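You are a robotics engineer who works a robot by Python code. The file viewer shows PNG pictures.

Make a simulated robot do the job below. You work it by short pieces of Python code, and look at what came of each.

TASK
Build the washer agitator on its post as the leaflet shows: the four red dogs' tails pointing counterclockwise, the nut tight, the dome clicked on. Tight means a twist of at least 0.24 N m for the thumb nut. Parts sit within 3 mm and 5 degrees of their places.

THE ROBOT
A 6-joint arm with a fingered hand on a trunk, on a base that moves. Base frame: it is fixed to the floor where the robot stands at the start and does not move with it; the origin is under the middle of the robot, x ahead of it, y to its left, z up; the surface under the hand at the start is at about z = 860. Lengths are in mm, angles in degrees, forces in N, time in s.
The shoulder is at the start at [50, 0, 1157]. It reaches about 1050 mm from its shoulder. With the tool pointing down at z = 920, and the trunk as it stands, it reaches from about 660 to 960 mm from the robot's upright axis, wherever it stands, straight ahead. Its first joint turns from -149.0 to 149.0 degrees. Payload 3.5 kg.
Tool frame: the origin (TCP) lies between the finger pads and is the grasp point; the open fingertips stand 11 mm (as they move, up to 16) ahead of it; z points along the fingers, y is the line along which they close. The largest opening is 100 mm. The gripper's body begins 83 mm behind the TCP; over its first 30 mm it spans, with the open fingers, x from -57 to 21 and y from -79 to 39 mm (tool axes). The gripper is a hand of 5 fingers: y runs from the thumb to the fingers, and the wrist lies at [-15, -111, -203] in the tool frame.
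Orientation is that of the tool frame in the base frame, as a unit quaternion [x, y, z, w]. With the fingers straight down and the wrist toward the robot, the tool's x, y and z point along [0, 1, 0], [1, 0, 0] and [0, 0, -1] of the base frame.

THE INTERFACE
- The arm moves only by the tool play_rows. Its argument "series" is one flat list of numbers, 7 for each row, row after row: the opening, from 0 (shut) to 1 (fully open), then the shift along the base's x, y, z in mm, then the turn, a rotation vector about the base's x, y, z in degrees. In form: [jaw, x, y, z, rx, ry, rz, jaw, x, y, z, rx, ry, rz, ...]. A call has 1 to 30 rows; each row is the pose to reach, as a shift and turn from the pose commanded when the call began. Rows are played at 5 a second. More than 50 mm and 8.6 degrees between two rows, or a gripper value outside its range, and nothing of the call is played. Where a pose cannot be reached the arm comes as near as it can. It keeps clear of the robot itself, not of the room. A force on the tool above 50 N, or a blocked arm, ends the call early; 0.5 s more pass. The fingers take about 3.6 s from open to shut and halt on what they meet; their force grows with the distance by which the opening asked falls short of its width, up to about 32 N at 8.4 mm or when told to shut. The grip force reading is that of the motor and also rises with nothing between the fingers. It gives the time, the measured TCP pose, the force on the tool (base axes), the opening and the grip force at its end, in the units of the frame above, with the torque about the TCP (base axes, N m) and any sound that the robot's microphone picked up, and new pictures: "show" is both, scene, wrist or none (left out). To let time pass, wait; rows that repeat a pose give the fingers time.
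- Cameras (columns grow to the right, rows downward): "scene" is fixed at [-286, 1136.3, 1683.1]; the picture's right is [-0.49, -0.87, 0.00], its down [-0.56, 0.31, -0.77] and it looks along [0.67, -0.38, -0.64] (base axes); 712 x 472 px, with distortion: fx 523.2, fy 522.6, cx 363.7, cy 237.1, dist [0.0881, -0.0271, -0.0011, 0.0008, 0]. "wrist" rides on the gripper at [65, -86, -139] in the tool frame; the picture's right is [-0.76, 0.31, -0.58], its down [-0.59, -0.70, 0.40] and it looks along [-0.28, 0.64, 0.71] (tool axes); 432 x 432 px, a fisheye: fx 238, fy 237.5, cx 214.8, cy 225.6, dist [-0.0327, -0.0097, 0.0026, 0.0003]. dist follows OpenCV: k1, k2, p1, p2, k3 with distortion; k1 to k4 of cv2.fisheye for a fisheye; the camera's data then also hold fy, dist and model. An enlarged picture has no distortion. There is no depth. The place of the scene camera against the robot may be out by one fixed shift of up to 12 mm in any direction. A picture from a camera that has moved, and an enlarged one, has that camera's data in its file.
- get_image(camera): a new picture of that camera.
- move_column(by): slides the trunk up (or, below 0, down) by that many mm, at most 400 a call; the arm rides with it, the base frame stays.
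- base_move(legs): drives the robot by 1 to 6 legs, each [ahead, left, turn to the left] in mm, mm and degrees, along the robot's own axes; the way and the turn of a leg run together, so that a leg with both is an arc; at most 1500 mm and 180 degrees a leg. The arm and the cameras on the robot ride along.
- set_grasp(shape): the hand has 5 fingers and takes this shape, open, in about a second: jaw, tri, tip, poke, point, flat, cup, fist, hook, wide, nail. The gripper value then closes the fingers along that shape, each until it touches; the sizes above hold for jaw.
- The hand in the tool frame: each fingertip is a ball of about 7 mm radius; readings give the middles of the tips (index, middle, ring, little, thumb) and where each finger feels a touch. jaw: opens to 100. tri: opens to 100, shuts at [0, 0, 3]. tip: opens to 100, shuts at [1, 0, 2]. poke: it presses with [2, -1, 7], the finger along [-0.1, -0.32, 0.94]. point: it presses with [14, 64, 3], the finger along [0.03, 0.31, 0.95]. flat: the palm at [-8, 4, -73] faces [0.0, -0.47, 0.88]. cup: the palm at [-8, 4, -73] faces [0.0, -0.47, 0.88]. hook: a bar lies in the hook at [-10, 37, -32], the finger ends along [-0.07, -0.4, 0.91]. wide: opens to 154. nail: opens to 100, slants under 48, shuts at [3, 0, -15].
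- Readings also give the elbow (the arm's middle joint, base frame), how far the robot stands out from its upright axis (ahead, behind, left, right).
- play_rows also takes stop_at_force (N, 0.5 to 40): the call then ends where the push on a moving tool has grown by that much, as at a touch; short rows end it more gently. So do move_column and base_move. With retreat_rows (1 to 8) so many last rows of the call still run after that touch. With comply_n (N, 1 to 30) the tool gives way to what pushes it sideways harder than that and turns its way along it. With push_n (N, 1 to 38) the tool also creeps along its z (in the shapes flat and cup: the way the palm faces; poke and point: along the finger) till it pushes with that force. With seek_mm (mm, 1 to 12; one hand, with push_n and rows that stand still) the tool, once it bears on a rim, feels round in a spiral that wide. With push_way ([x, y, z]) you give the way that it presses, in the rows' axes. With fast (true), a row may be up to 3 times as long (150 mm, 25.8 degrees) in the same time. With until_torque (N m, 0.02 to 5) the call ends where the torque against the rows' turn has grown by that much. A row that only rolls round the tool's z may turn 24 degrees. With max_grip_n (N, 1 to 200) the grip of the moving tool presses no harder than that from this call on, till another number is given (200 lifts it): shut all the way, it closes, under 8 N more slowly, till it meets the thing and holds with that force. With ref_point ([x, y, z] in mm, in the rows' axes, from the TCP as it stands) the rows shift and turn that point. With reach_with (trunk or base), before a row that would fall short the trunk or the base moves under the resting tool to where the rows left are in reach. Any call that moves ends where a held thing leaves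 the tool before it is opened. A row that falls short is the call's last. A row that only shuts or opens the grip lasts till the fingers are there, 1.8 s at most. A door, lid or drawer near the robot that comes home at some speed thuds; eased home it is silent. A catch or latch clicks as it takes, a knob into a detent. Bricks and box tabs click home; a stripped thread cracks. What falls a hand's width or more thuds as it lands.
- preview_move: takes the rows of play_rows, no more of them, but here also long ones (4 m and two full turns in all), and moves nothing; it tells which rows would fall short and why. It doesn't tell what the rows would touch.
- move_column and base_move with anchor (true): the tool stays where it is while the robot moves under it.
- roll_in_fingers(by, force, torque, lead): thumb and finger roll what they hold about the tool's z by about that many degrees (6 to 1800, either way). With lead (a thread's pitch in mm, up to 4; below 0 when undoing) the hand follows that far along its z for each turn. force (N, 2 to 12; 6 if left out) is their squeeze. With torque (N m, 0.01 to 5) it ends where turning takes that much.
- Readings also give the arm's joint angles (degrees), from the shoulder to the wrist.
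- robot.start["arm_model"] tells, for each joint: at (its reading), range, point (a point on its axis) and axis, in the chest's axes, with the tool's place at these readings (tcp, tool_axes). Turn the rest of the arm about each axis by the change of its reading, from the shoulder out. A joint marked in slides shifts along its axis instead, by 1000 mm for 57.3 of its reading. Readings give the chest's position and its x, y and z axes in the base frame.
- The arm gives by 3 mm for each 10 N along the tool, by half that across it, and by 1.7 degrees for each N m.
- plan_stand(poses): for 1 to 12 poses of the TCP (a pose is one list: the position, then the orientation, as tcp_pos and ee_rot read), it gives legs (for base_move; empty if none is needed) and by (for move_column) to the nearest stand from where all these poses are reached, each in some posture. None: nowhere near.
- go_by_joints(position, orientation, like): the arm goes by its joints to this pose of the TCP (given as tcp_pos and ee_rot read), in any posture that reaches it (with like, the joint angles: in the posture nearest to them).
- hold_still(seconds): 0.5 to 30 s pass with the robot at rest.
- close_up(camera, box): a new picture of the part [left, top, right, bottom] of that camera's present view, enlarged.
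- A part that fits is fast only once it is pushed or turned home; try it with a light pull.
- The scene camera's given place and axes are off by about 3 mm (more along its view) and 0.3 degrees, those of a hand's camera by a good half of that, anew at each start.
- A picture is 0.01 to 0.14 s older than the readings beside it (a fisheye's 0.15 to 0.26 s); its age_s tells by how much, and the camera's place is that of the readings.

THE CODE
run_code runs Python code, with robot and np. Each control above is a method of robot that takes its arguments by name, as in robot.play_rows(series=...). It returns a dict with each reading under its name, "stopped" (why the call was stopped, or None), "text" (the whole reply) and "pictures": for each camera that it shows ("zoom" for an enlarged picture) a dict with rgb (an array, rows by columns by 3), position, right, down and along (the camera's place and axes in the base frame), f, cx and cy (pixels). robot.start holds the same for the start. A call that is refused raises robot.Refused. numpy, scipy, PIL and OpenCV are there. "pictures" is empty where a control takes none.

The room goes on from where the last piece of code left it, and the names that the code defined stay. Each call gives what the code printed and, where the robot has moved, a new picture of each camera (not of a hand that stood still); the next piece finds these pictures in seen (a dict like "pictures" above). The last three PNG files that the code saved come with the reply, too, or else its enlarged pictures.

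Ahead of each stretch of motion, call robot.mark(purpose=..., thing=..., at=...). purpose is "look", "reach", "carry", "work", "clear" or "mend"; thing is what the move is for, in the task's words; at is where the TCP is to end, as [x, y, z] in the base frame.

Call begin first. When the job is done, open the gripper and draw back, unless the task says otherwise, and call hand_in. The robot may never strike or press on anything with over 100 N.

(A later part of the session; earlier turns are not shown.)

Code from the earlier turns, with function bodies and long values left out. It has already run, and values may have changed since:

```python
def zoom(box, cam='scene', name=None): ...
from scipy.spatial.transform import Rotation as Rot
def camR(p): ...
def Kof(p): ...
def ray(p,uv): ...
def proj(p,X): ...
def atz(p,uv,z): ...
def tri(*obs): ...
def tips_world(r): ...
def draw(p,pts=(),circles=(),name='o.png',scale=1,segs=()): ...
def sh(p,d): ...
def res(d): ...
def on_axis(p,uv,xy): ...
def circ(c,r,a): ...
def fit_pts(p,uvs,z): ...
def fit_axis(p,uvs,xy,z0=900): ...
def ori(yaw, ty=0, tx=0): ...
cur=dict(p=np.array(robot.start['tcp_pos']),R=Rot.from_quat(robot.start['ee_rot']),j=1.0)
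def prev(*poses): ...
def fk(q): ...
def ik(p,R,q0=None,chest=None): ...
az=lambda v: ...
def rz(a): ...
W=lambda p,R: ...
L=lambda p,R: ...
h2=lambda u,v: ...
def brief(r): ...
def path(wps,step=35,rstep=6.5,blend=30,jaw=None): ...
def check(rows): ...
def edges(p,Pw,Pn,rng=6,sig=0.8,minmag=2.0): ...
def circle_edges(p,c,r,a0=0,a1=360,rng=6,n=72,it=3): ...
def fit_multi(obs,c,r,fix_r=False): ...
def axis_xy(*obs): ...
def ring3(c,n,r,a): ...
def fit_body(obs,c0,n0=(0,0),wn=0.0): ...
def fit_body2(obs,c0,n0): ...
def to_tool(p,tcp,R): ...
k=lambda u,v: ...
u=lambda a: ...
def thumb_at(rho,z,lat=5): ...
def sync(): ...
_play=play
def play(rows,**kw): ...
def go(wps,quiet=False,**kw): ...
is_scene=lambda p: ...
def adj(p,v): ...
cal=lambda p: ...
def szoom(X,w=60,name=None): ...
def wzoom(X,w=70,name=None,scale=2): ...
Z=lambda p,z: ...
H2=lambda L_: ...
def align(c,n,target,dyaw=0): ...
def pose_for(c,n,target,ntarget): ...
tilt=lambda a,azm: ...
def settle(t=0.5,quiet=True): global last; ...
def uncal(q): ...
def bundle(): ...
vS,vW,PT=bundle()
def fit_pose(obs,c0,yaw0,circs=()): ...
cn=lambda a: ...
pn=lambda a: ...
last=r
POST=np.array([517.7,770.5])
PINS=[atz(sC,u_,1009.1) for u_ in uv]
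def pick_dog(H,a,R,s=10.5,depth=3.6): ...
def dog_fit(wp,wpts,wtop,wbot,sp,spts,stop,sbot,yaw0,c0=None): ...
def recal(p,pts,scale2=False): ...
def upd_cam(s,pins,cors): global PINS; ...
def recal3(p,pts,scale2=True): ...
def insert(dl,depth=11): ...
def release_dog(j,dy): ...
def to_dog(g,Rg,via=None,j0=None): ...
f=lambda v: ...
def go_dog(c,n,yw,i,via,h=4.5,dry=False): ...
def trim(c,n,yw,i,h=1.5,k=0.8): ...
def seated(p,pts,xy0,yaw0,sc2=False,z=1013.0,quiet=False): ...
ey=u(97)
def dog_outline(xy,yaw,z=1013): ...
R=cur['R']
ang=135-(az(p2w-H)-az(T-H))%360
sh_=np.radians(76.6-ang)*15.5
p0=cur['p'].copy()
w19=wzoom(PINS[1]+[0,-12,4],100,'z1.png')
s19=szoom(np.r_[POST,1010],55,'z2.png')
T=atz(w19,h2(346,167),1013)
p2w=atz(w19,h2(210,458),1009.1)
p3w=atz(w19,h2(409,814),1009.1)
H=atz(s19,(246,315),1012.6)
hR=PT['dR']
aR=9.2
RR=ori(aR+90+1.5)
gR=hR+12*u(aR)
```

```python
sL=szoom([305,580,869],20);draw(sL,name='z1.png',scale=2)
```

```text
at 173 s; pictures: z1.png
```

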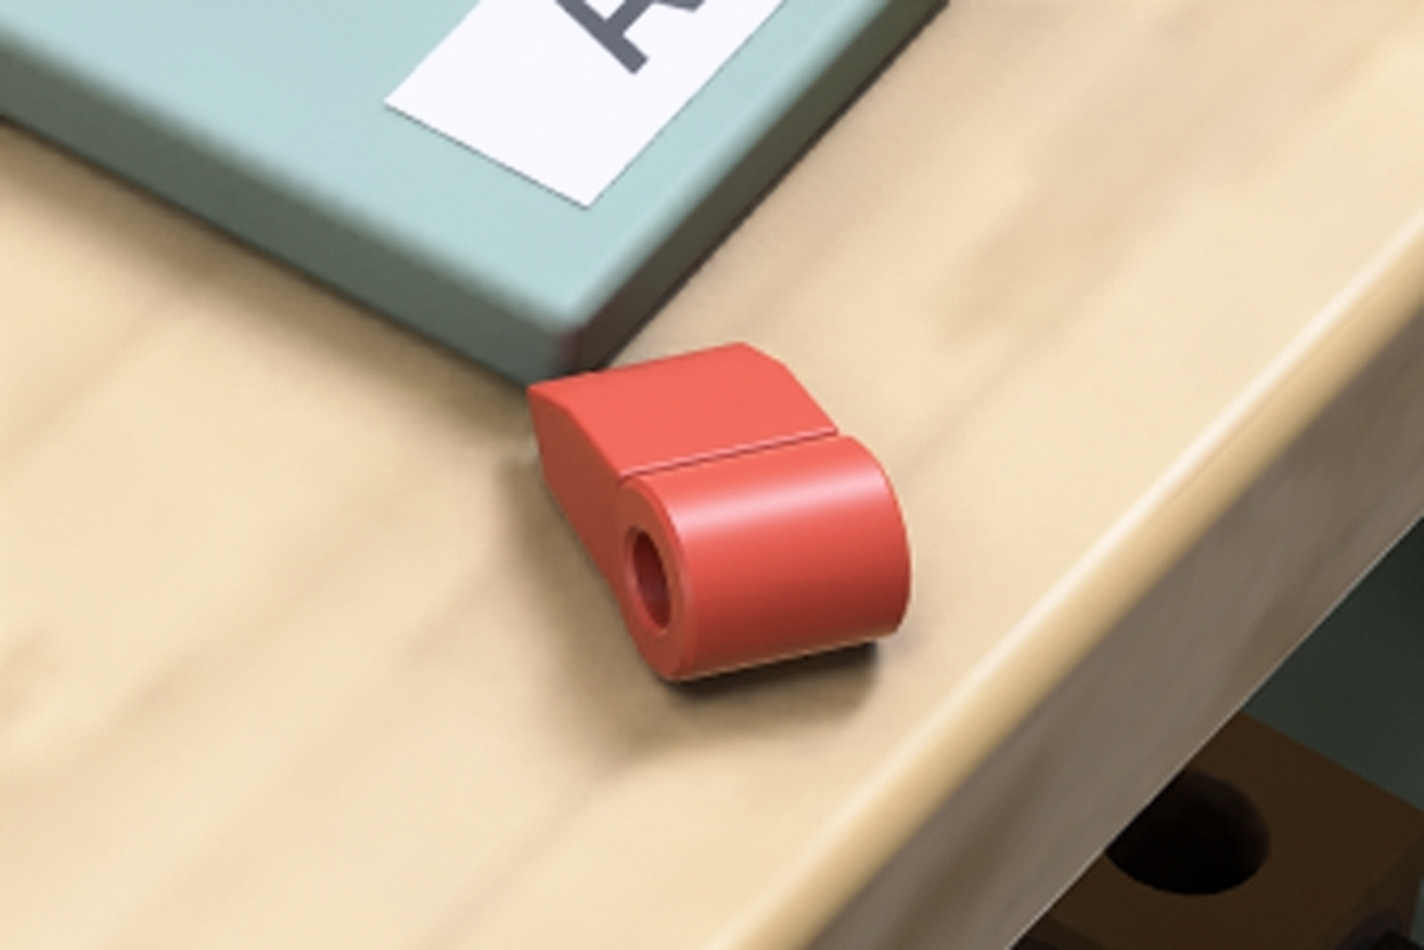

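```python
to_dog(gR,RR)
w16=wzoom(hR+6*u(aR),70,'z1.png');sD=szoom(np.r_[POST,1010],55,'z3.png')
```

```text
20 rows; bad [] min [ -21.16   86.24    0.     15.04   33.86 -105.77 -112.58] max [ 14.35  97.87   0.    17.87  40.01 -85.37 -75.5 ]
!! command reset to measured pose
t: 173.8 | tcp_pos: [493.9, 782.7, 1060.6] | ee_rot: [-0.063, 0.997, 0.037, 0.002] | ft_force: [-0.9, 0.5, -0.5] | mean force: [0.47, 0.24, 0.02] | torque: [0.0, 0.02, 0.02] | width: 23.1 | grasp_force: 0.0 | shape: tip | fingertips: [[0.1, 19.2, 3.6], [-9.2, -11.8, -33.6], [-24.1, -16.7, -40.8], [-32.4, -15.7, -48.4], [-0.4, -20.1, 2.0]] | joint angles: [-20.3, 97.2, 0.0, 17.8, 40.0, -86.5, -75.6]
Traceback (most recent call last):
  File "code109", line 3, in <module>
    w16=wzoom(hR+6*u(aR),70,'z1.png');sD=szoom(np.r_[POST,1010],55,'z3.png')
  File "code42", line 5, in wzoom
    def wzoom(X,w=70,name=None,scale=2): return cal(_wz(X,w,name,scale))
                                                    ~~~^^^^^^^^^^^^^^^^
  File "code19", line 10, in wzoom
    z=zoom([float(v) for v in b],cam='wrist');z['tcp']=np.array(last['tcp_pos']);z['Rt']=R
  File "code1", line 4, in zoom
    r = robot.close_up(camera=cam, box=box)
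Refused: the box must be [left, top, right, bottom]
at 174 s; pictures: scene, wrist
```

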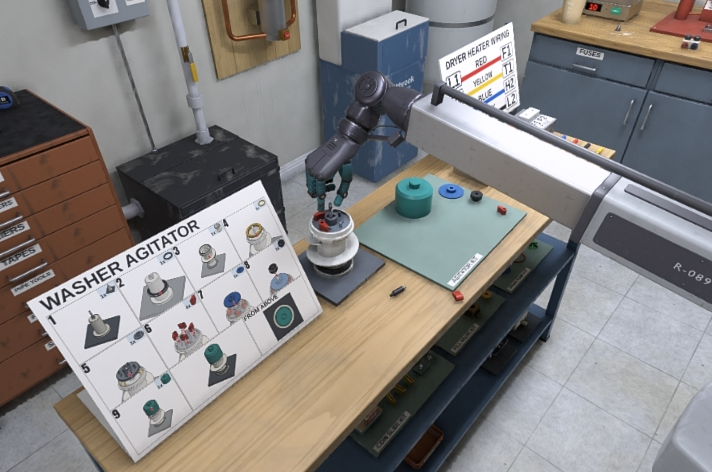

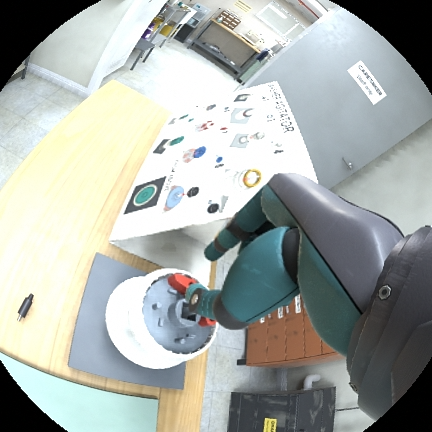

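```python
def play(rows,**kw):
    r=_play(rows,**kw)
    if 'is now the measured one' in r['text'] or 'out of reach' in r['text']:
        cur.update(p=np.array(r['tcp_pos']),R=Rot.from_quat(r['ee_rot']));print('!! command reset to measured pose:',[l for l in r['text'].split('\n') if 'row' in l])
    return r
rows=path([([493,720,1078],ori(98)),([495,480,1030],RR),(Z(gR,945),RR),(Z(gR,903),RR)],step=36,blend=18,jaw=0.26);assert check(rows)
s=[]
for j,p,R in rows: s+=[j]+list(p-cur['p'])+list((R*cur['R'].inv()).as_rotvec(degrees=True))
print(robot.preview_move(series=[float(v) for v in s])['text'])
```

```text
17 rows; bad [] min [ -19.48   86.24    0.     15.19   33.85 -103.94 -112.58] max [ 14.34  98.96   0.    17.54  38.87 -88.   -75.98]
would fall short: row 1, 2, 3, 4, 5, 6, 7, 8, 9, 10, 11, 12, 13, 14, 15, 16, 17 (row 1: the arm would meet the robot's body; short by 19.0 mm and 1.0 degrees; another posture of the arm reaches the last pose; with reach_with the robot looks for a place from which the rows are in reach)
fingertips at the last pose, as now bent (base frame): [[491.0, 322.0, 899.0], [506.0, 293.0, 936.0], [522.0, 291.0, 944.0], [530.0, 294.0, 952.0], [499.0, 283.0, 900.0]]
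at 174 s; pictures: scene, wrist
```

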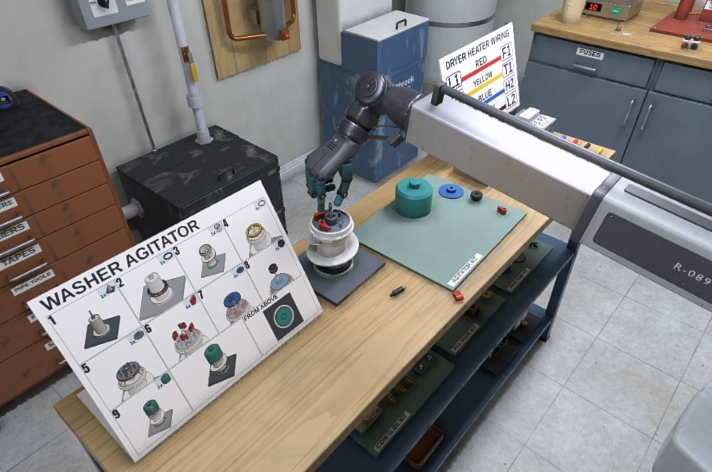

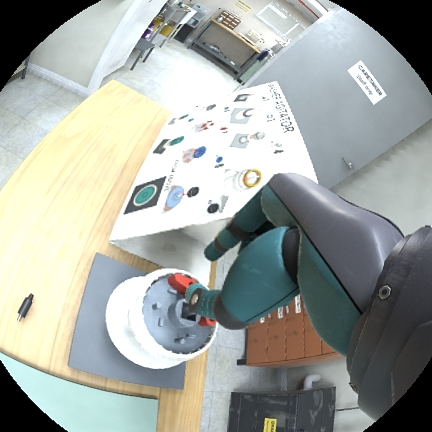

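```python
def pv(rows):
    s=[]
    for j,p,R in rows: s+=[j]+list(p-cur['p'])+list((R*cur['R'].inv()).as_rotvec(degrees=True))
    t=robot.preview_move(series=[float(v) for v in s])['text'].split('\n')[0]
    if 'would fall short' in t: print(t)
    return 'would fall short' not in t
_check=check
def check(rows): return _check(rows) and pv(rows[:30])
RR=ori(aR-90+4);gR=hR+13*u(aR)
rows=path([([490,745,1078],ori(70)),([485,560,1050],ori(0)),([492,350,975],ori(-60)),(Z(gR,935),RR),(Z(gR,903),RR)],step=36,rstep=8,blend=18,jaw=0.26);print(check(rows))
```

```text
24 rows; bad [] min [-20.29  85.68   0.     7.27 -36.86 -84.43 -71.96] max [ -1.89  99.82   0.    17.17  38.47 -62.38  83.64]
True
at 174 s; pictures: scene, wrist
```

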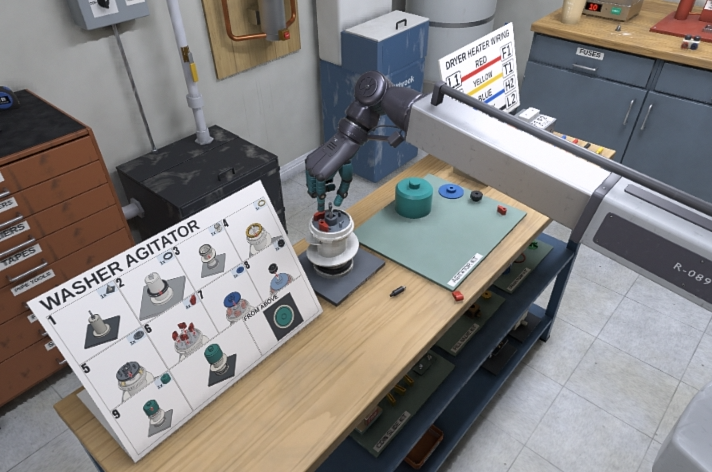

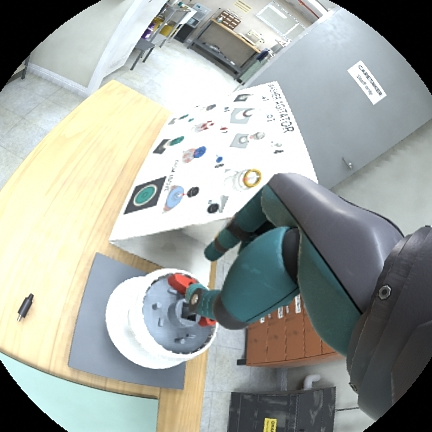

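```python
robot.mark(purpose='reach',thing='red dog',at=[float(gR[0]),float(gR[1]),884])
r=play(rows,quiet=True);settle(quiet=False)
w16=wzoom(hR+6*u(aR),70,'z1.png');sD=szoom(np.r_[POST,1010],55,'z3.png')
```

```text
t: 179.5 | tcp_pos: [495.5, 303.6, 902.4] | ee_rot: [0.993, 0.115, 0.0, 0.002] | ft_force: [0.1, 0.0, -0.5] | mean force: [0.12, 0.07, -0.01] | torque: [0.0, -0.04, -0.01] | width: 24.1 | grasp_force: 0.1 | shape: tip | fingertips: [[0.0, 19.6, 3.7], [-9.2, -11.8, -33.6], [-24.1, -16.7, -40.8], [-32.4, -15.7, -48.4], [0.2, -21.5, 2.1]] | joint angles: [-1.9, 85.6, 0.0, 10.9, -37.1, -79.8, 83.8]
at 179 s; pictures: scene, wrist, z1.png, z3.png
```

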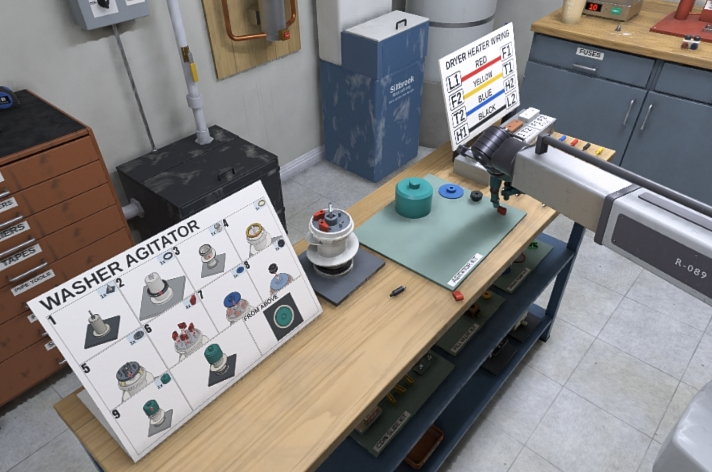

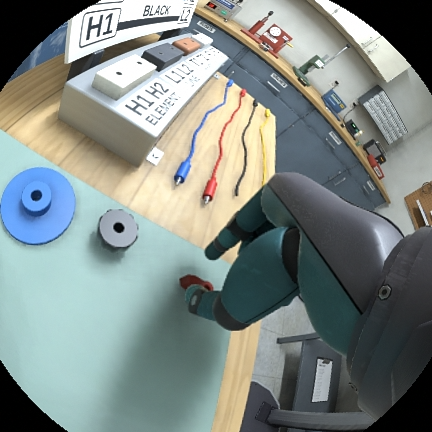

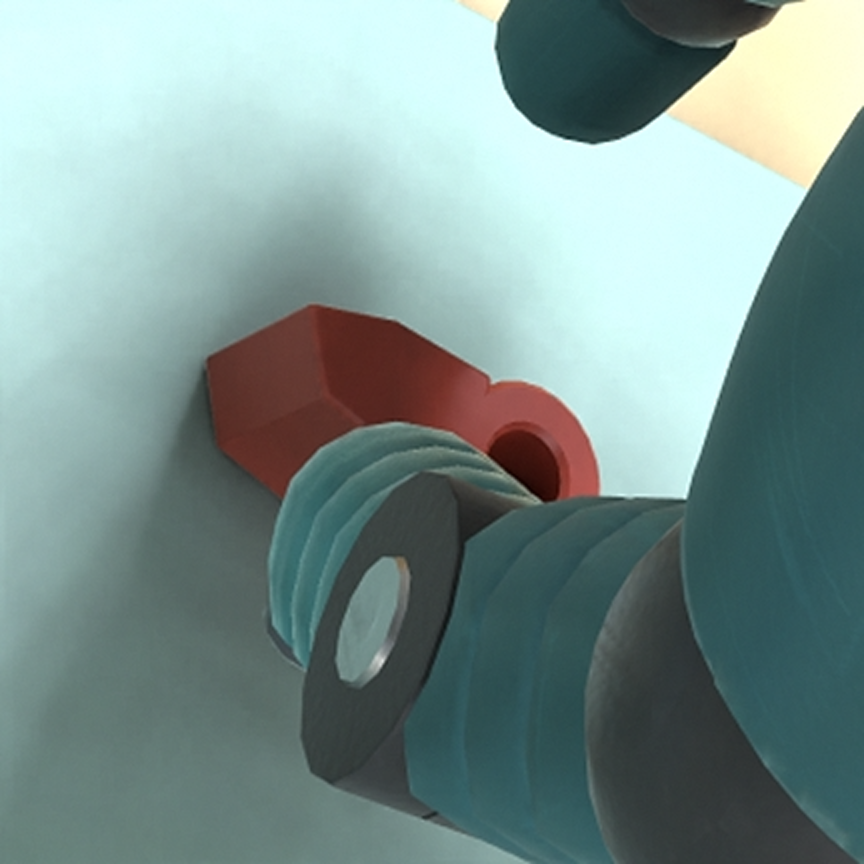

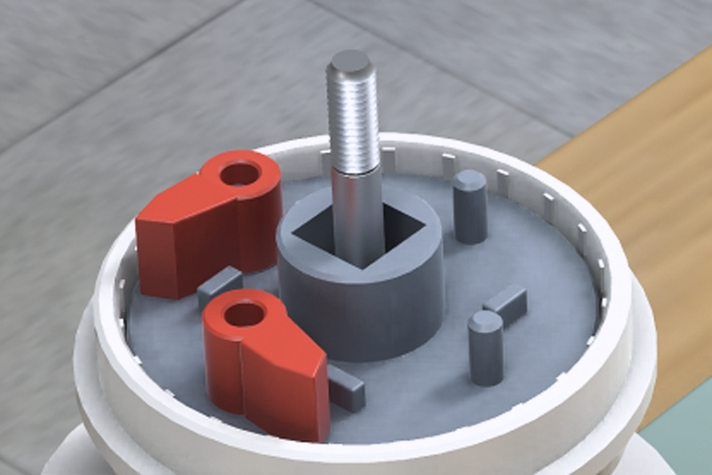

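```python
upd_cam(sD,{2:(485,317),3:(469,177)},dict(c67=(291,232),c157=(362,270),c247=(426,225)))
x0=seated(sD,dict(h=(239,172),t=(136,219),lc=(174,221),rc=(162,193),ln=(234,199)),PINS[0],98);x1=seated(sD,dict(h=(244,314),t=(314,378),lc=(326,353),rc=(271,369),rn=(241,340)),PINS[1],188)
PINS[0][:2]=x0[:2];PINS[1][:2]=x1[:2];CA=az(PINS[3]-PINS[2])+45;print(CA,x0[2]-CA,x1[2]-CA-90)
x=seated(w16,dict(t=(312,304),tb=(207,360),lc=(328,394),lcb=(219,445),rc=(394,321),rn=(490,378)),hR,aR,True,z=885.4)
wNut=wzoom(PT['nut'],60)
def pick_dog(H,a,R,s=10.5,depth=3.6):
    err=np.array(last['tcp_pos'])-cur['p']
    g=H+s*u(a)+0.7*u(a+90)-[0,0,depth]-R.apply([2.3,2.2,2.4])-err
    j=cur['j'];d=cur['p']-g
    play([(j,g+d*f,R) for f in (0.7,0.3,0.08,0)],quiet=True)
    r=play([(0,g,R)]*2,max_grip_n=7)
    return g
aR=x[2];RR=ori(aR-90+3);g=pick_dog(np.r_[x[:2],885.4],aR,RR,s=13,depth=3.8)
robot.mark(purpose='carry',thing='red dog',at=[539,750,1014])
r=play([(0,g+[0,0,d],RR) for d in (6,18,34,45)],quiet=True)
w17=wzoom(cur['p'],70,'z1.png');s17=szoom(cur['p']+[0,0,0],30,'z2.png')
```

```text
[array([ 543.22,  780.94, 1009.1 ]), array([ 507.73,  795.1 , 1009.1 ]), array([ 493.25,  760.27, 1009.1 ]), array([ 528.18,  745.18, 1009.1 ])]
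seated [543.15 779.76  97.84] 2.6
seated [508.45 795.89 186.22] 1.78
21.633423026952823 76.21137660690579 74.58255104849852
seated [480.42 299.76   9.38] 0.72
t: 182.8 | tcp_pos: [491.1, 303.2, 884.9] | ee_rot: [0.994, 0.109, 0.001, 0.003] | ft_force: [-0.3, 0.3, -0.2] | mean force: [-0.02, 0.11, -0.22] | torque: [-0.01, -0.02, 0.03] | width: 3.0 | grasp_force: 7.2 | shape: tip | fingertips: [[1.8, 12.3, 3.0], [-8.2, -11.8, -35.4], [-23.3, -19.0, -47.4], [-32.1, -17.5, -55.9], [0.8, -6.6, 3.2]] | touch: [[0.8, 7.7, 3.0], -, -, -, [-0.5, -2.0, 2.9]] | joint angles: [-2.0, 84.1, 0.0, 10.8, -37.3, -78.9, 85.3] | joints allow a turn about the tool's z of: [70.0, -210.0]
err [ 0.17 -0.52  0.3 ] [-0.33 -0.15  0.14]
at 184 s; pictures: scene, wrist, z1.png, z2.png
```

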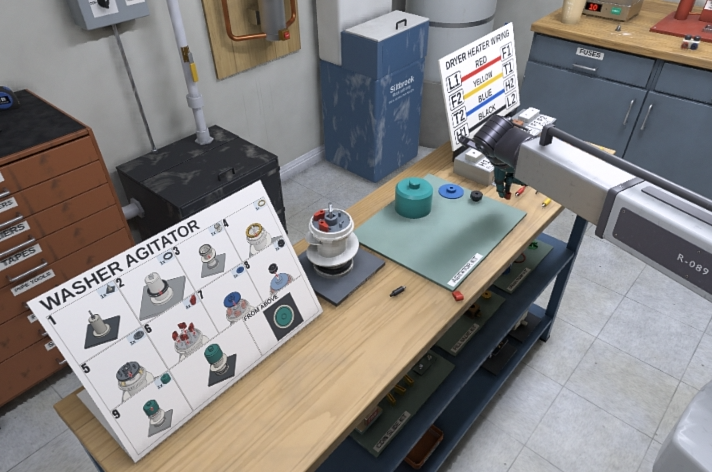

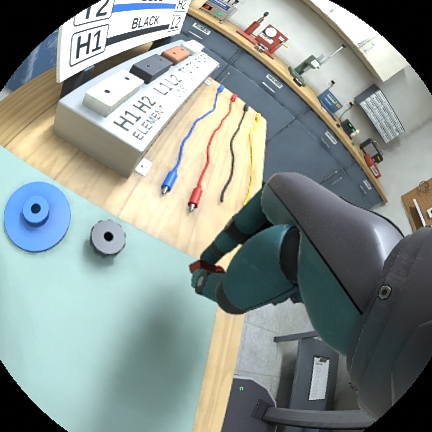

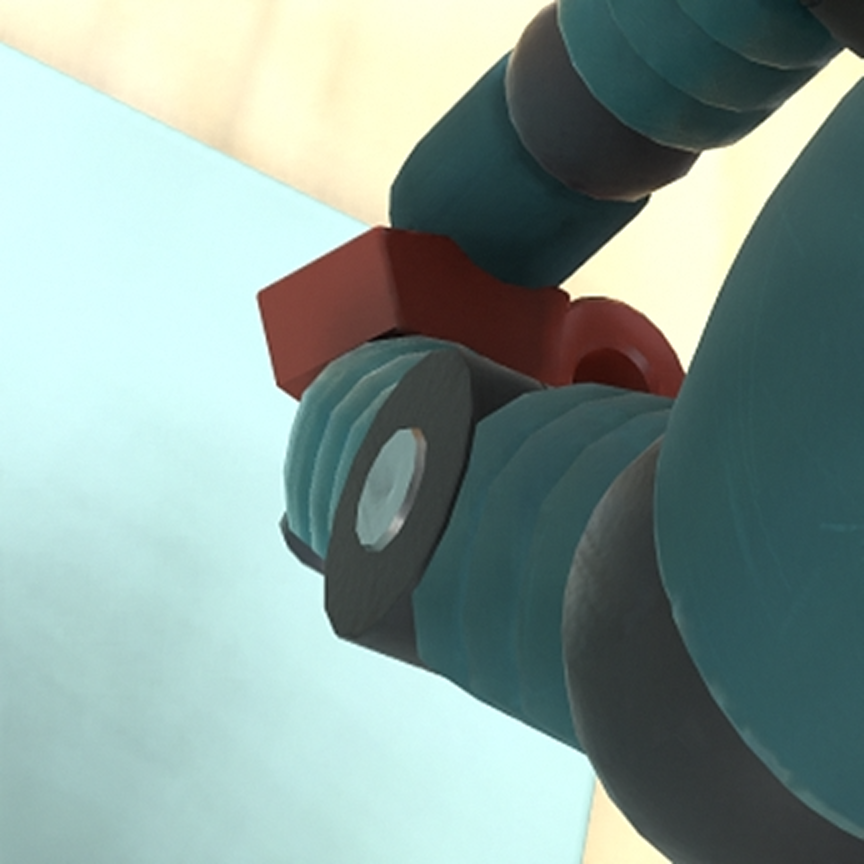

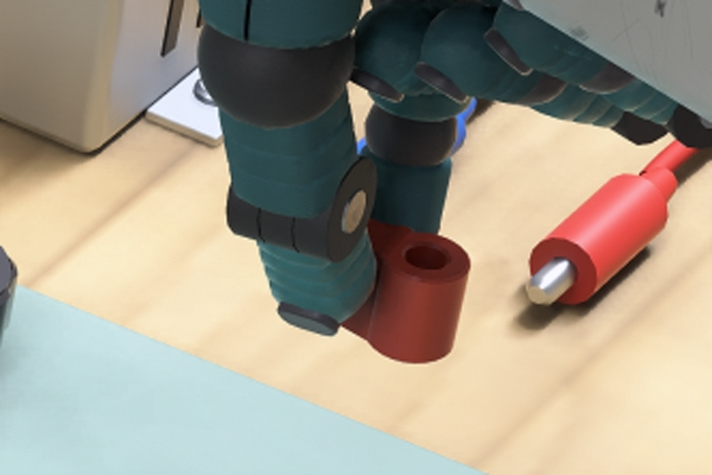

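```python
wp=dict(t=(380,226),tb=(257,293),lc=(400,326),lcb=(277,385),rn=(570,292),rc=(447,236))
c,n,yw=dog_fit(w17,wp,[(600,296),(650,322),(682,370)],[],s17,dict(h=(427,256)),[(471,262),(440,236),(425,284)],[(370,343),(410,363),(440,358),(456,342)],9)
Rt=Rot.from_quat(last['ee_rot']);ct=Rt.inv().apply(c-last['tcp_pos']);nt=Rt.inv().apply(n);dy=yw-az(Rt.apply([0,1,0]))
m0=np.array(last['tcp_pos'])
r=robot.base_move(legs=[[5,130,0]]);last=r;brief(r);print(r['chest position'])
Rt2=Rot.from_quat(r['ee_rot']);cur['p']=cur['p']+np.array(r['tcp_pos'])-m0;cur['R']=Rt2*Rt.inv()*cur['R']
c=np.array(r['tcp_pos'])+Rt2.apply([ct[0],3.8,-2.0]);n=Rt2.apply(nt);yw=dy+az(Rt2.apply([0,1,0]))
go_dog(c,n,yw,3,None,dry=True)
```

```text
top [482.01 296.56 933.47] tilt [-2.29 -0.33] yaw 8.9 rms 0.98 bottom [482.65 296.65 917.49] tool [-10.48   4.39  -3.06] [-2.23  0.18]
t: 185.4 | tcp_pos: [494.7, 429.2, 929.6] | ee_rot: [0.994, 0.11, 0.0, -0.001] | ft_force: [1.4, 0.0, -0.1] | torque: [0.02, 0.0, 0.0] | width: 3.0 | grasp_force: 7.3 | shape: tip | fingertips: [[1.8, 12.3, 3.0], [-8.7, -15.1, -48.3], [-22.7, -19.6, -55.7], [-32.5, -17.1, -63.0], [0.8, -6.6, 3.2]] | touch: [[0.9, 7.6, 2.8], -, -, -, [0.1, -0.9, 3.3]] | joint angles: [-1.7, 88.0, 0.0, 10.7, -36.5, -82.0, 82.6]
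[-257.9, 512.2, 1155.4]
[ 537.21  751.64 1026.38] -78.32122965767866 (array([ -25.87,   95.35,    0.  ,   18.23,  -36.42, -104.64,   96.96]), True) (array([ -25.87,   98.55,    0.  ,   18.54,  -36.97, -107.2 ,   94.98]), True)
at 185 s; pictures: scene, wrist
```

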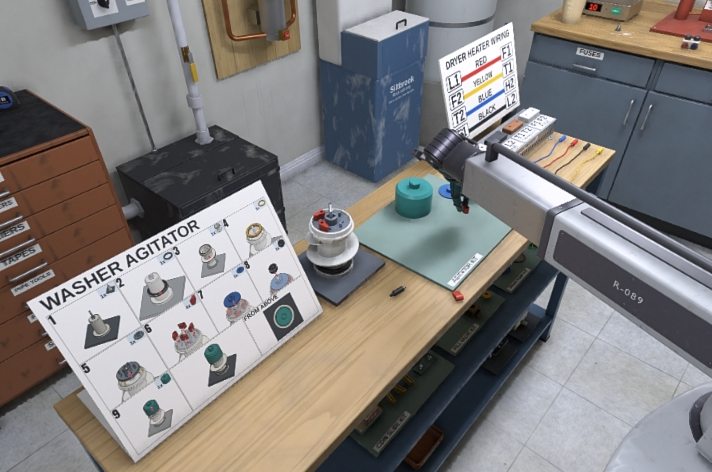

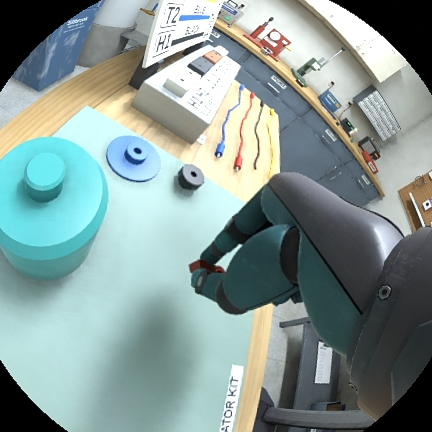

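```python
go_dog(c,n,yw,3,[([515,580,1055],0.6)])
w18=wzoom(PINS[3]+[0,0,10],110,'z3.png');w18b=wzoom(cur['p']+[0,0,-3],55,'z1.png');s18b=szoom(PINS[3]+[-4,8,10],25,'z2.png')
```

```text
[ 537.21  751.64 1026.38] -78.32122965767866 (array([ -25.87,   95.35,    0.  ,   18.23,  -36.42, -104.64,   96.96]), True) (array([ -25.87,   98.55,    0.  ,   18.54,  -36.97, -107.2 ,   94.98]), True)
14 rows; bad [] min [ -25.87   89.02    0.     10.66  -37.33 -106.38   82.98] max [ -3.02  98.49   0.    18.6  -36.36 -83.78  96.96]
t: 189.1 | tcp_pos: [539.1, 752.9, 1027.0] | ee_rot: [0.994, 0.104, -0.017, 0.002] | ft_force: [0.3, 0.2, 0.0] | mean force: [0.0, 0.23, -0.02] | torque: [-0.01, 0.01, 0.0] | width: 2.1 | grasp_force: 7.0 | shape: tip | fingertips: [[1.8, 12.3, 3.0], [-8.7, -15.1, -48.3], [-22.7, -19.6, -55.7], [-32.5, -17.1, -63.0], [2.3, -7.5, 3.5]] | touch: [[2.2, 6.9, 4.0], -, -, -, [0.9, -1.9, 4.4]] | joint angles: [-25.6, 95.3, 0.0, 18.2, -36.6, -104.0, 96.7]
at 189 s; pictures: scene, wrist, z3.png, z1.png, z2.png
```

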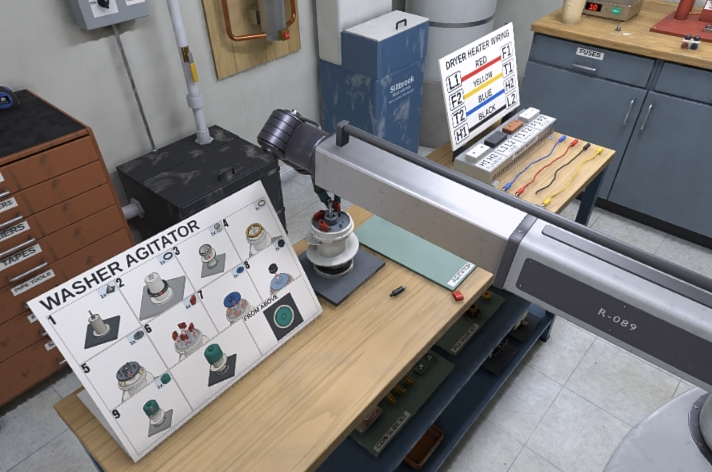

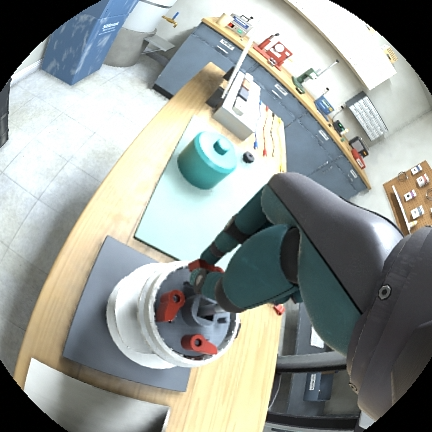

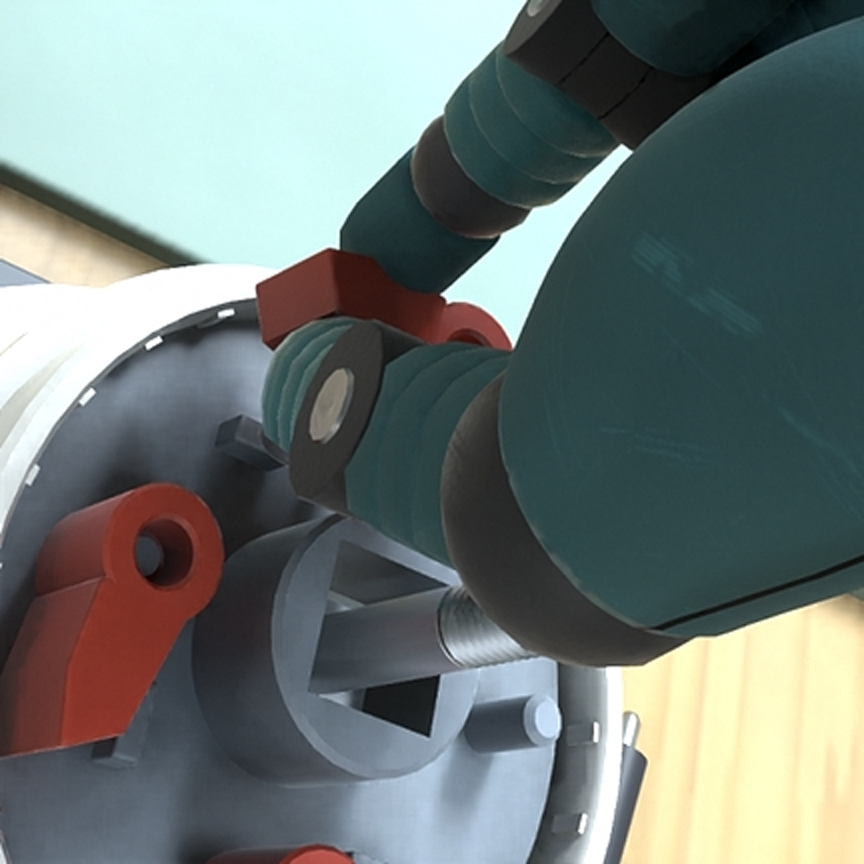

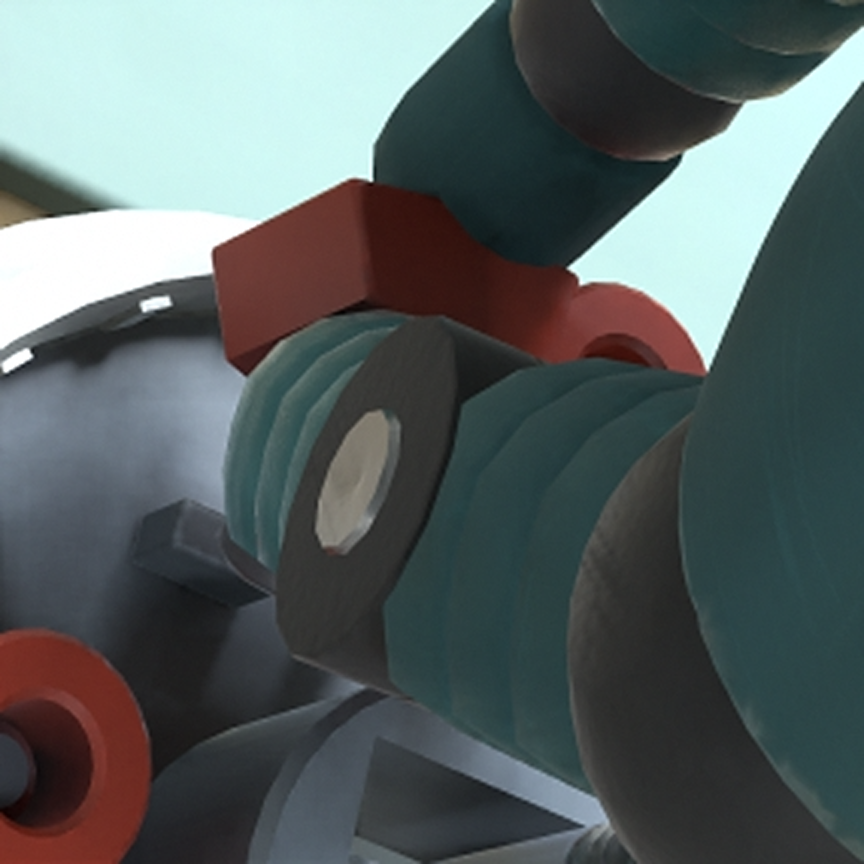

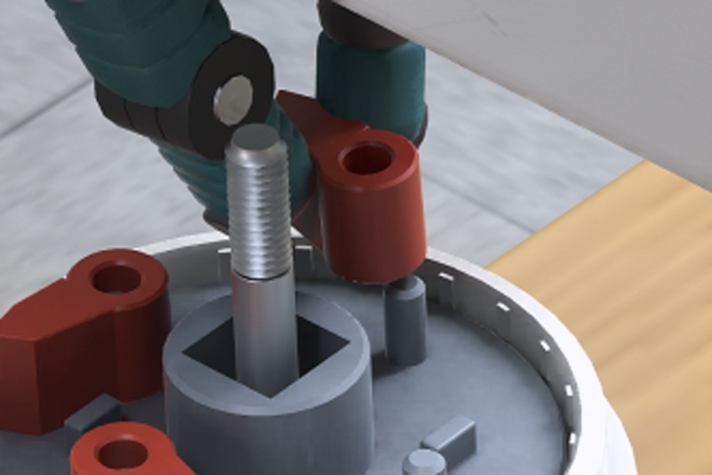

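```python
v=recal3(w18,dict(p2=(545,718),c337=(338,539),c67=(309,692),c157=(432,739)))
wq=adj(w18b,v);sq_=recal(s18b,dict(p2=(423,458),c67=(181,353),c157=(273,400),c247=(351,343)))
wp=dict(t=(357,178),tb=(211,252),lc=(368,297),lcb=(226,360),rn=(578,272))
c,n,yw=dog_fit(wq,wp,[(610,282),(665,308),(703,360)],[],sq_,dict(h=(366,159),t=(278,88),ln=(312,152)),[(420,157),(395,133),(366,187)],[(330,270),(350,281),(378,285),(410,274),(426,252)],0)
print(PINS[3]-(c-16*n))
```

```text
recal [-3.68 -0.21 -2.09] [ 1.77  1.69  1.12 -0.4  -1.12 -1.33 -1.56  0.22 -1.46]
recal [-0.12 -0.14] [ 1.38  0.43  1.13 -0.71 -2.21 -0.26 -0.3   0.54]
top [ 532.79  747.8  1027.97] tilt [1.6  1.09] yaw 8.1 rms 0.27 bottom [ 532.34  747.49 1011.98] tool [-7.26  3.68 -0.72] [-0.17 -0.71]
[-4.16 -2.32 -2.88]
at 189 s; pictures: none, as the robot has not moved
```

```python
trim(c,n,yw,3,h=1.8)
w18=wzoom(PINS[3]+[0,0,10],110,'z3.png');w18b=wzoom(cur['p']+[0,0,-3],55,'z1.png');s18b=szoom(PINS[3]+[-4,8,10],25,'z2.png')
```

```text
at 190 s; pictures: scene, wrist, z3.png, z1.png, z2.png
```

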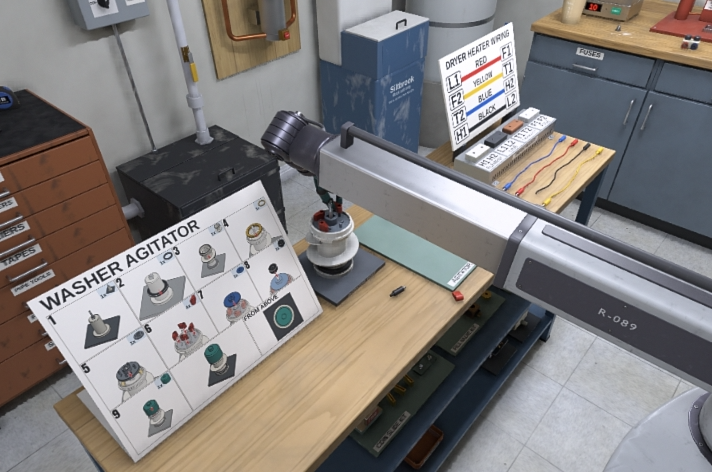

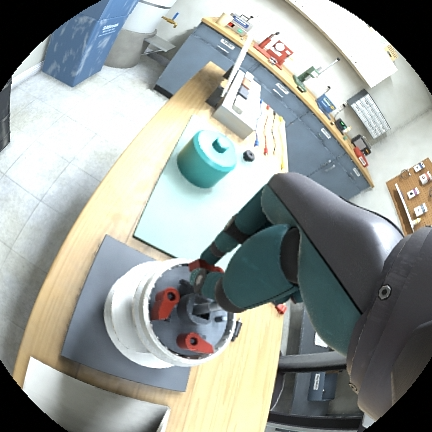

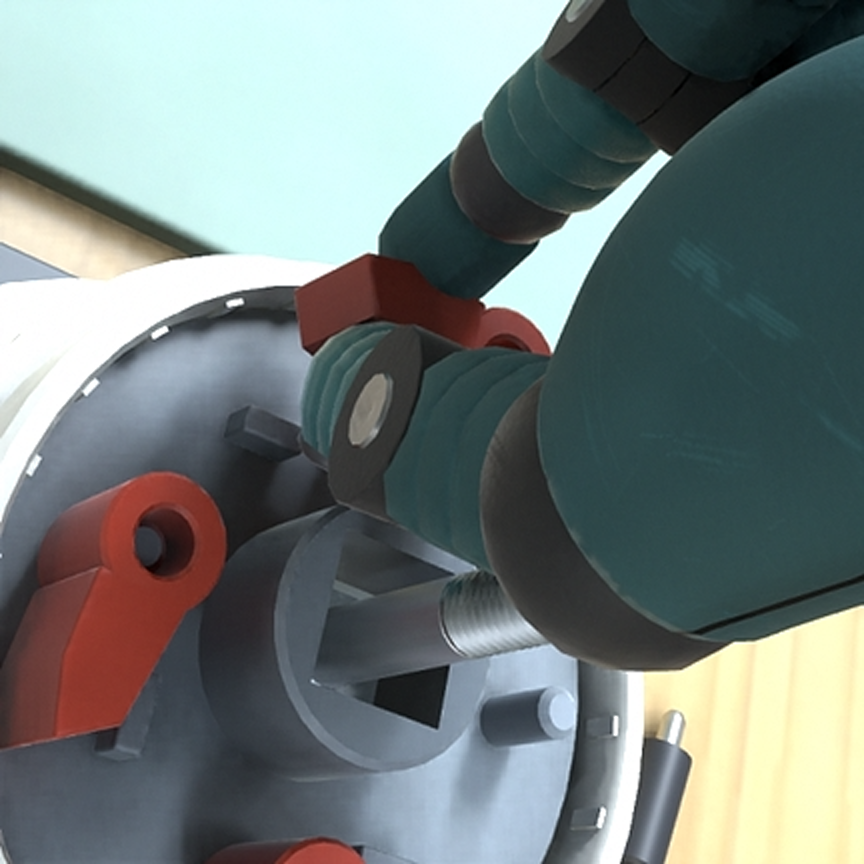

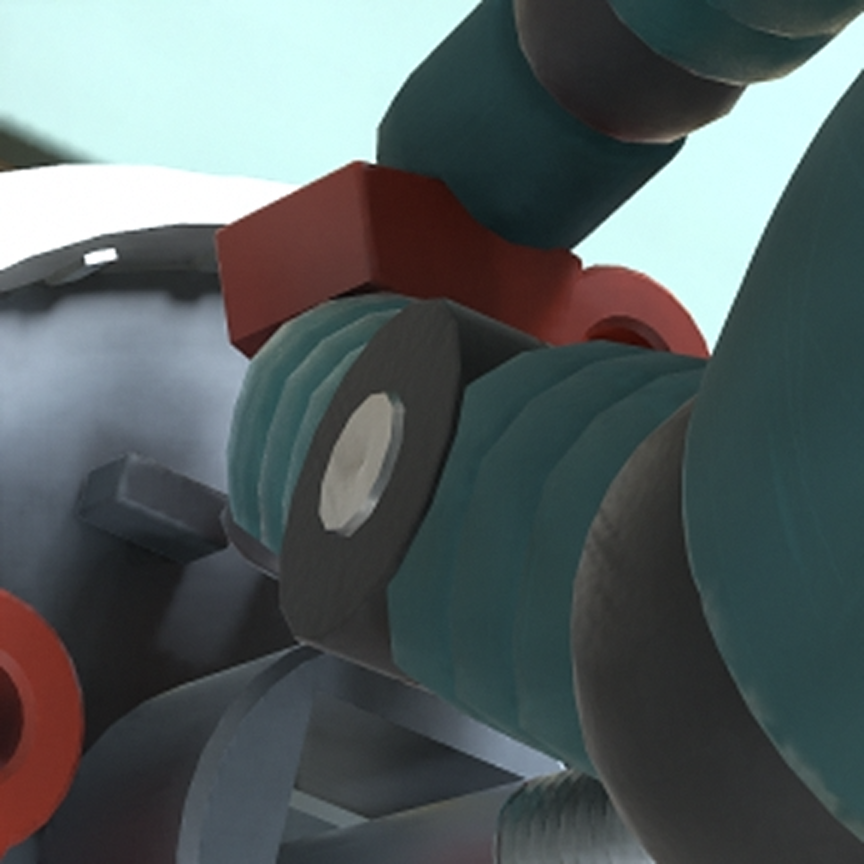

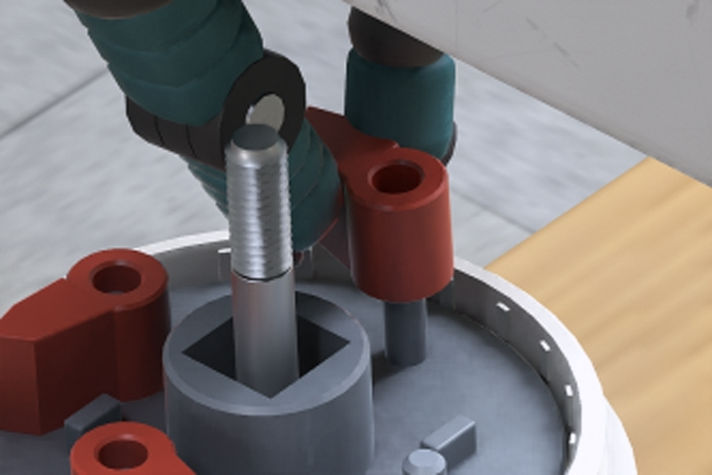

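```python
v=recal3(w18,dict(p2=(560,712),c337=(343,527),c67=(310,682),c157=(439,730)))
wq=adj(w18b,v)
wp=dict(t=(360,160),tb=(215,235),lc=(372,279),lcb=(230,343),rn=(581,255))
c,n,yw=dog_fit(wq,wp,[(613,265),(668,291),(706,343)],[],s18b,dict(h=(396,179),t=(307,105),ln=(342,172)),[(449,177),(425,153),(396,207)],[(357,288),(377,299),(405,303),(437,292),(453,270)],0)
dl=PINS[3]-(c-16*n);print(dl)
if np.hypot(*dl[:2])<1.3:
    insert(dl,depth=10.5)
    w19=wzoom(cur['p'],80,'z1.png');s19=szoom(PINS[3]+[-4,8,10],25,'z2.png')
```

```text
recal [-2.73 -0.1  -1.51] [ 1.64  0.62  0.81  0.02 -0.73 -1.01 -1.54  0.46 -1.06]
top [ 528.    745.79 1027.  ] tilt [0.49 0.65] yaw 7.9 rms 0.22 bottom [ 527.87  745.61 1011.  ] tool [-7.76  2.34 -0.27] [-0.38 -0.87]
[ 0.31 -0.43 -1.9 ]
t: 192.5 | tcp_pos: [535.1, 750.5, 1013.8] | ee_rot: [0.994, 0.105, -0.009, -0.002] | ft_force: [-0.3, 0.2, -0.2] | torque: [0.02, 0.0, -0.02] | width: 10.9 | grasp_force: 6.8 | shape: tip | fingertips: [[1.8, 12.3, 3.0], [-8.7, -15.1, -48.3], [-22.7, -19.6, -55.7], [-32.5, -17.1, -63.0], [1.7, -7.1, 3.7]] | touch: [[1.2, 7.9, 3.5], -, -, -, [1.4, 0.0, 2.4]] | joint angles: [-25.6, 94.4, 0.0, 17.7, -36.2, -102.5, 97.8] | joints allow a turn about the tool's z of: [10.0, -160.0]
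err [2.09 1.83 0.67] [-0.45  0.04  0.27]
at 193 s; pictures: scene, wrist, z1.png, z2.png
```

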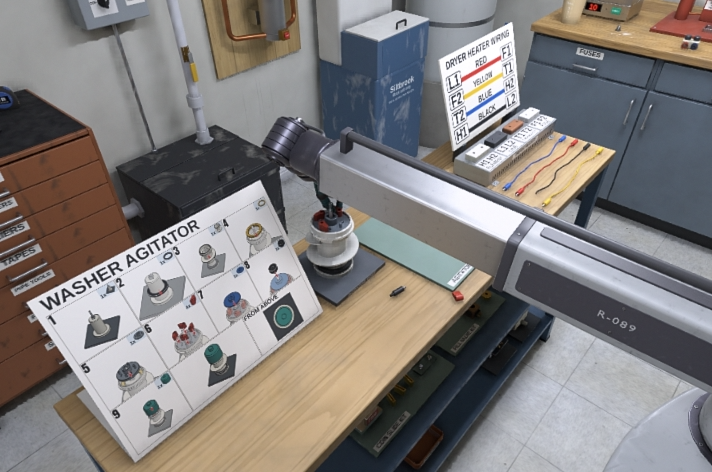

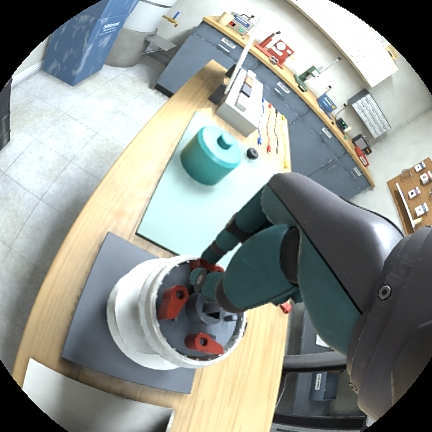

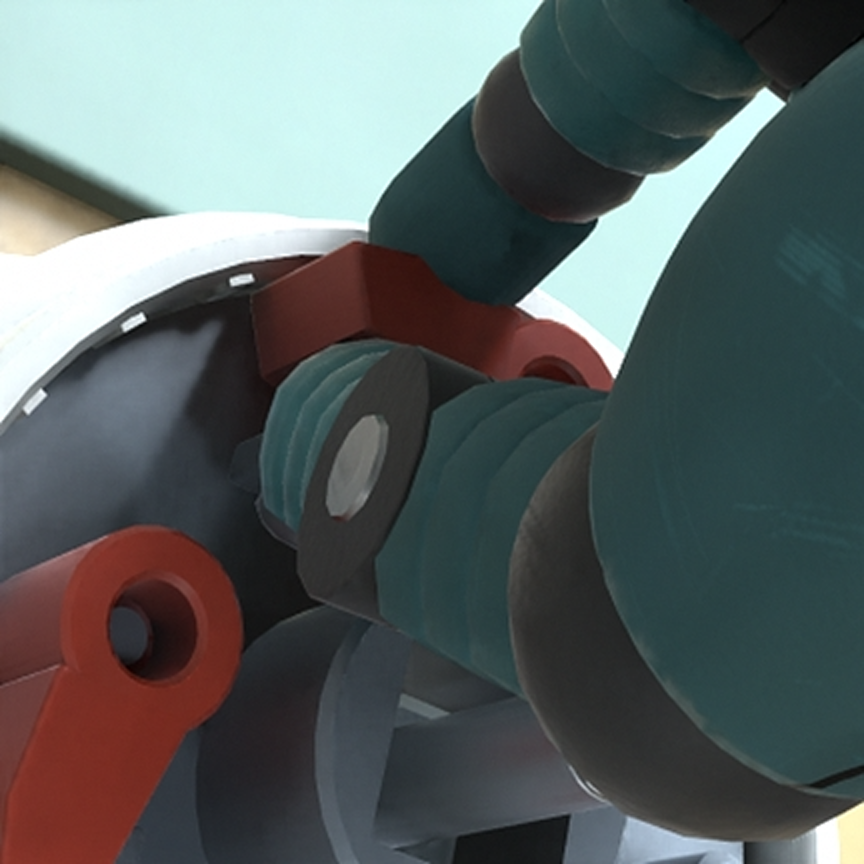

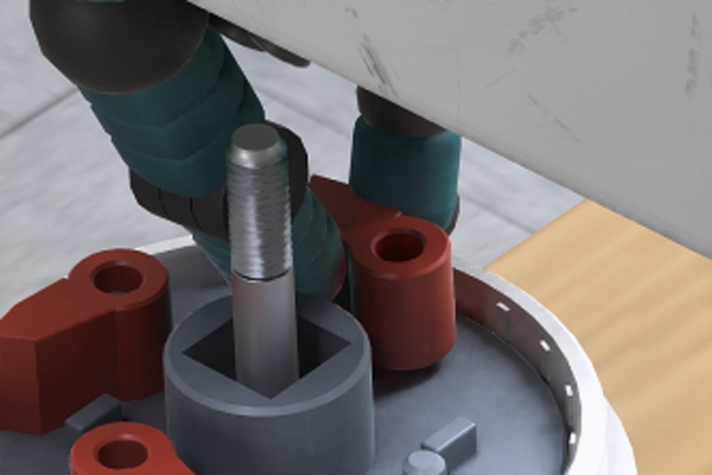

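```python
p=cur['p'].copy();R=cur['R'];ex=u(10)
robot.mark(purpose='clear',thing='red dog',at=[float(p[0]),float(p[1]),1060])
r=play([(0.19,p,R),(0.19,p,R),(0.19,p+1.5*ex+[0,0,0.5],R)]);settle(quiet=False)
w19=wzoom(cur['p'],80,'z1.png');s19=szoom(PINS[3]+[-4,8,10],25,'z2.png')
```

```text
t: 194.9 | tcp_pos: [536.0, 750.1, 1014.6] | ee_rot: [0.994, 0.105, -0.009, -0.002] | ft_force: [1.6, -0.1, 0.8] | torque: [-0.02, 0.02, -0.02] | width: 17.8 | grasp_force: 0.1 | shape: tip | fingertips: [[1.7, 11.5, 2.2], [-8.7, -14.9, -48.8], [-22.7, -19.6, -55.7], [-32.5, -17.1, -63.0], [2.0, -12.4, 2.6]] | touch: [[0.0, 4.9, 2.7], -, -, -, [-4.3, -14.6, 2.5]] | joint angles: [-25.6, 94.5, 0.0, 17.8, -36.2, -102.5, 97.8] | joints allow a turn about the tool's z of: [10.0, -160.0]
err [1.51 1.17 0.97] [-0.45  0.04  0.27]
t: 195.8 | tcp_pos: [536.2, 749.8, 1014.5] | ee_rot: [0.994, 0.105, -0.009, -0.002] | ft_force: [1.9, -0.3, 1.1] | mean force: [1.41, -0.34, 1.27] | torque: [0.03, 0.0, 0.0] | width: 2.4 | grasp_force: 0.0 | shape: tip | fingertips: [[2.8, 10.2, 1.9], [-8.7, -14.9, -48.8], [-22.7, -19.6, -55.7], [-32.5, -17.1, -63.0], [2.4, -12.0, 4.7]] | touch: [[0.9, 4.1, 1.8], -, -, -, [-3.3, -12.3, 2.5]] | joint angles: [-25.6, 94.5, 0.0, 17.8, -36.2, -102.5, 97.8]
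at 196 s; pictures: scene, wrist, z1.png, z2.png
```

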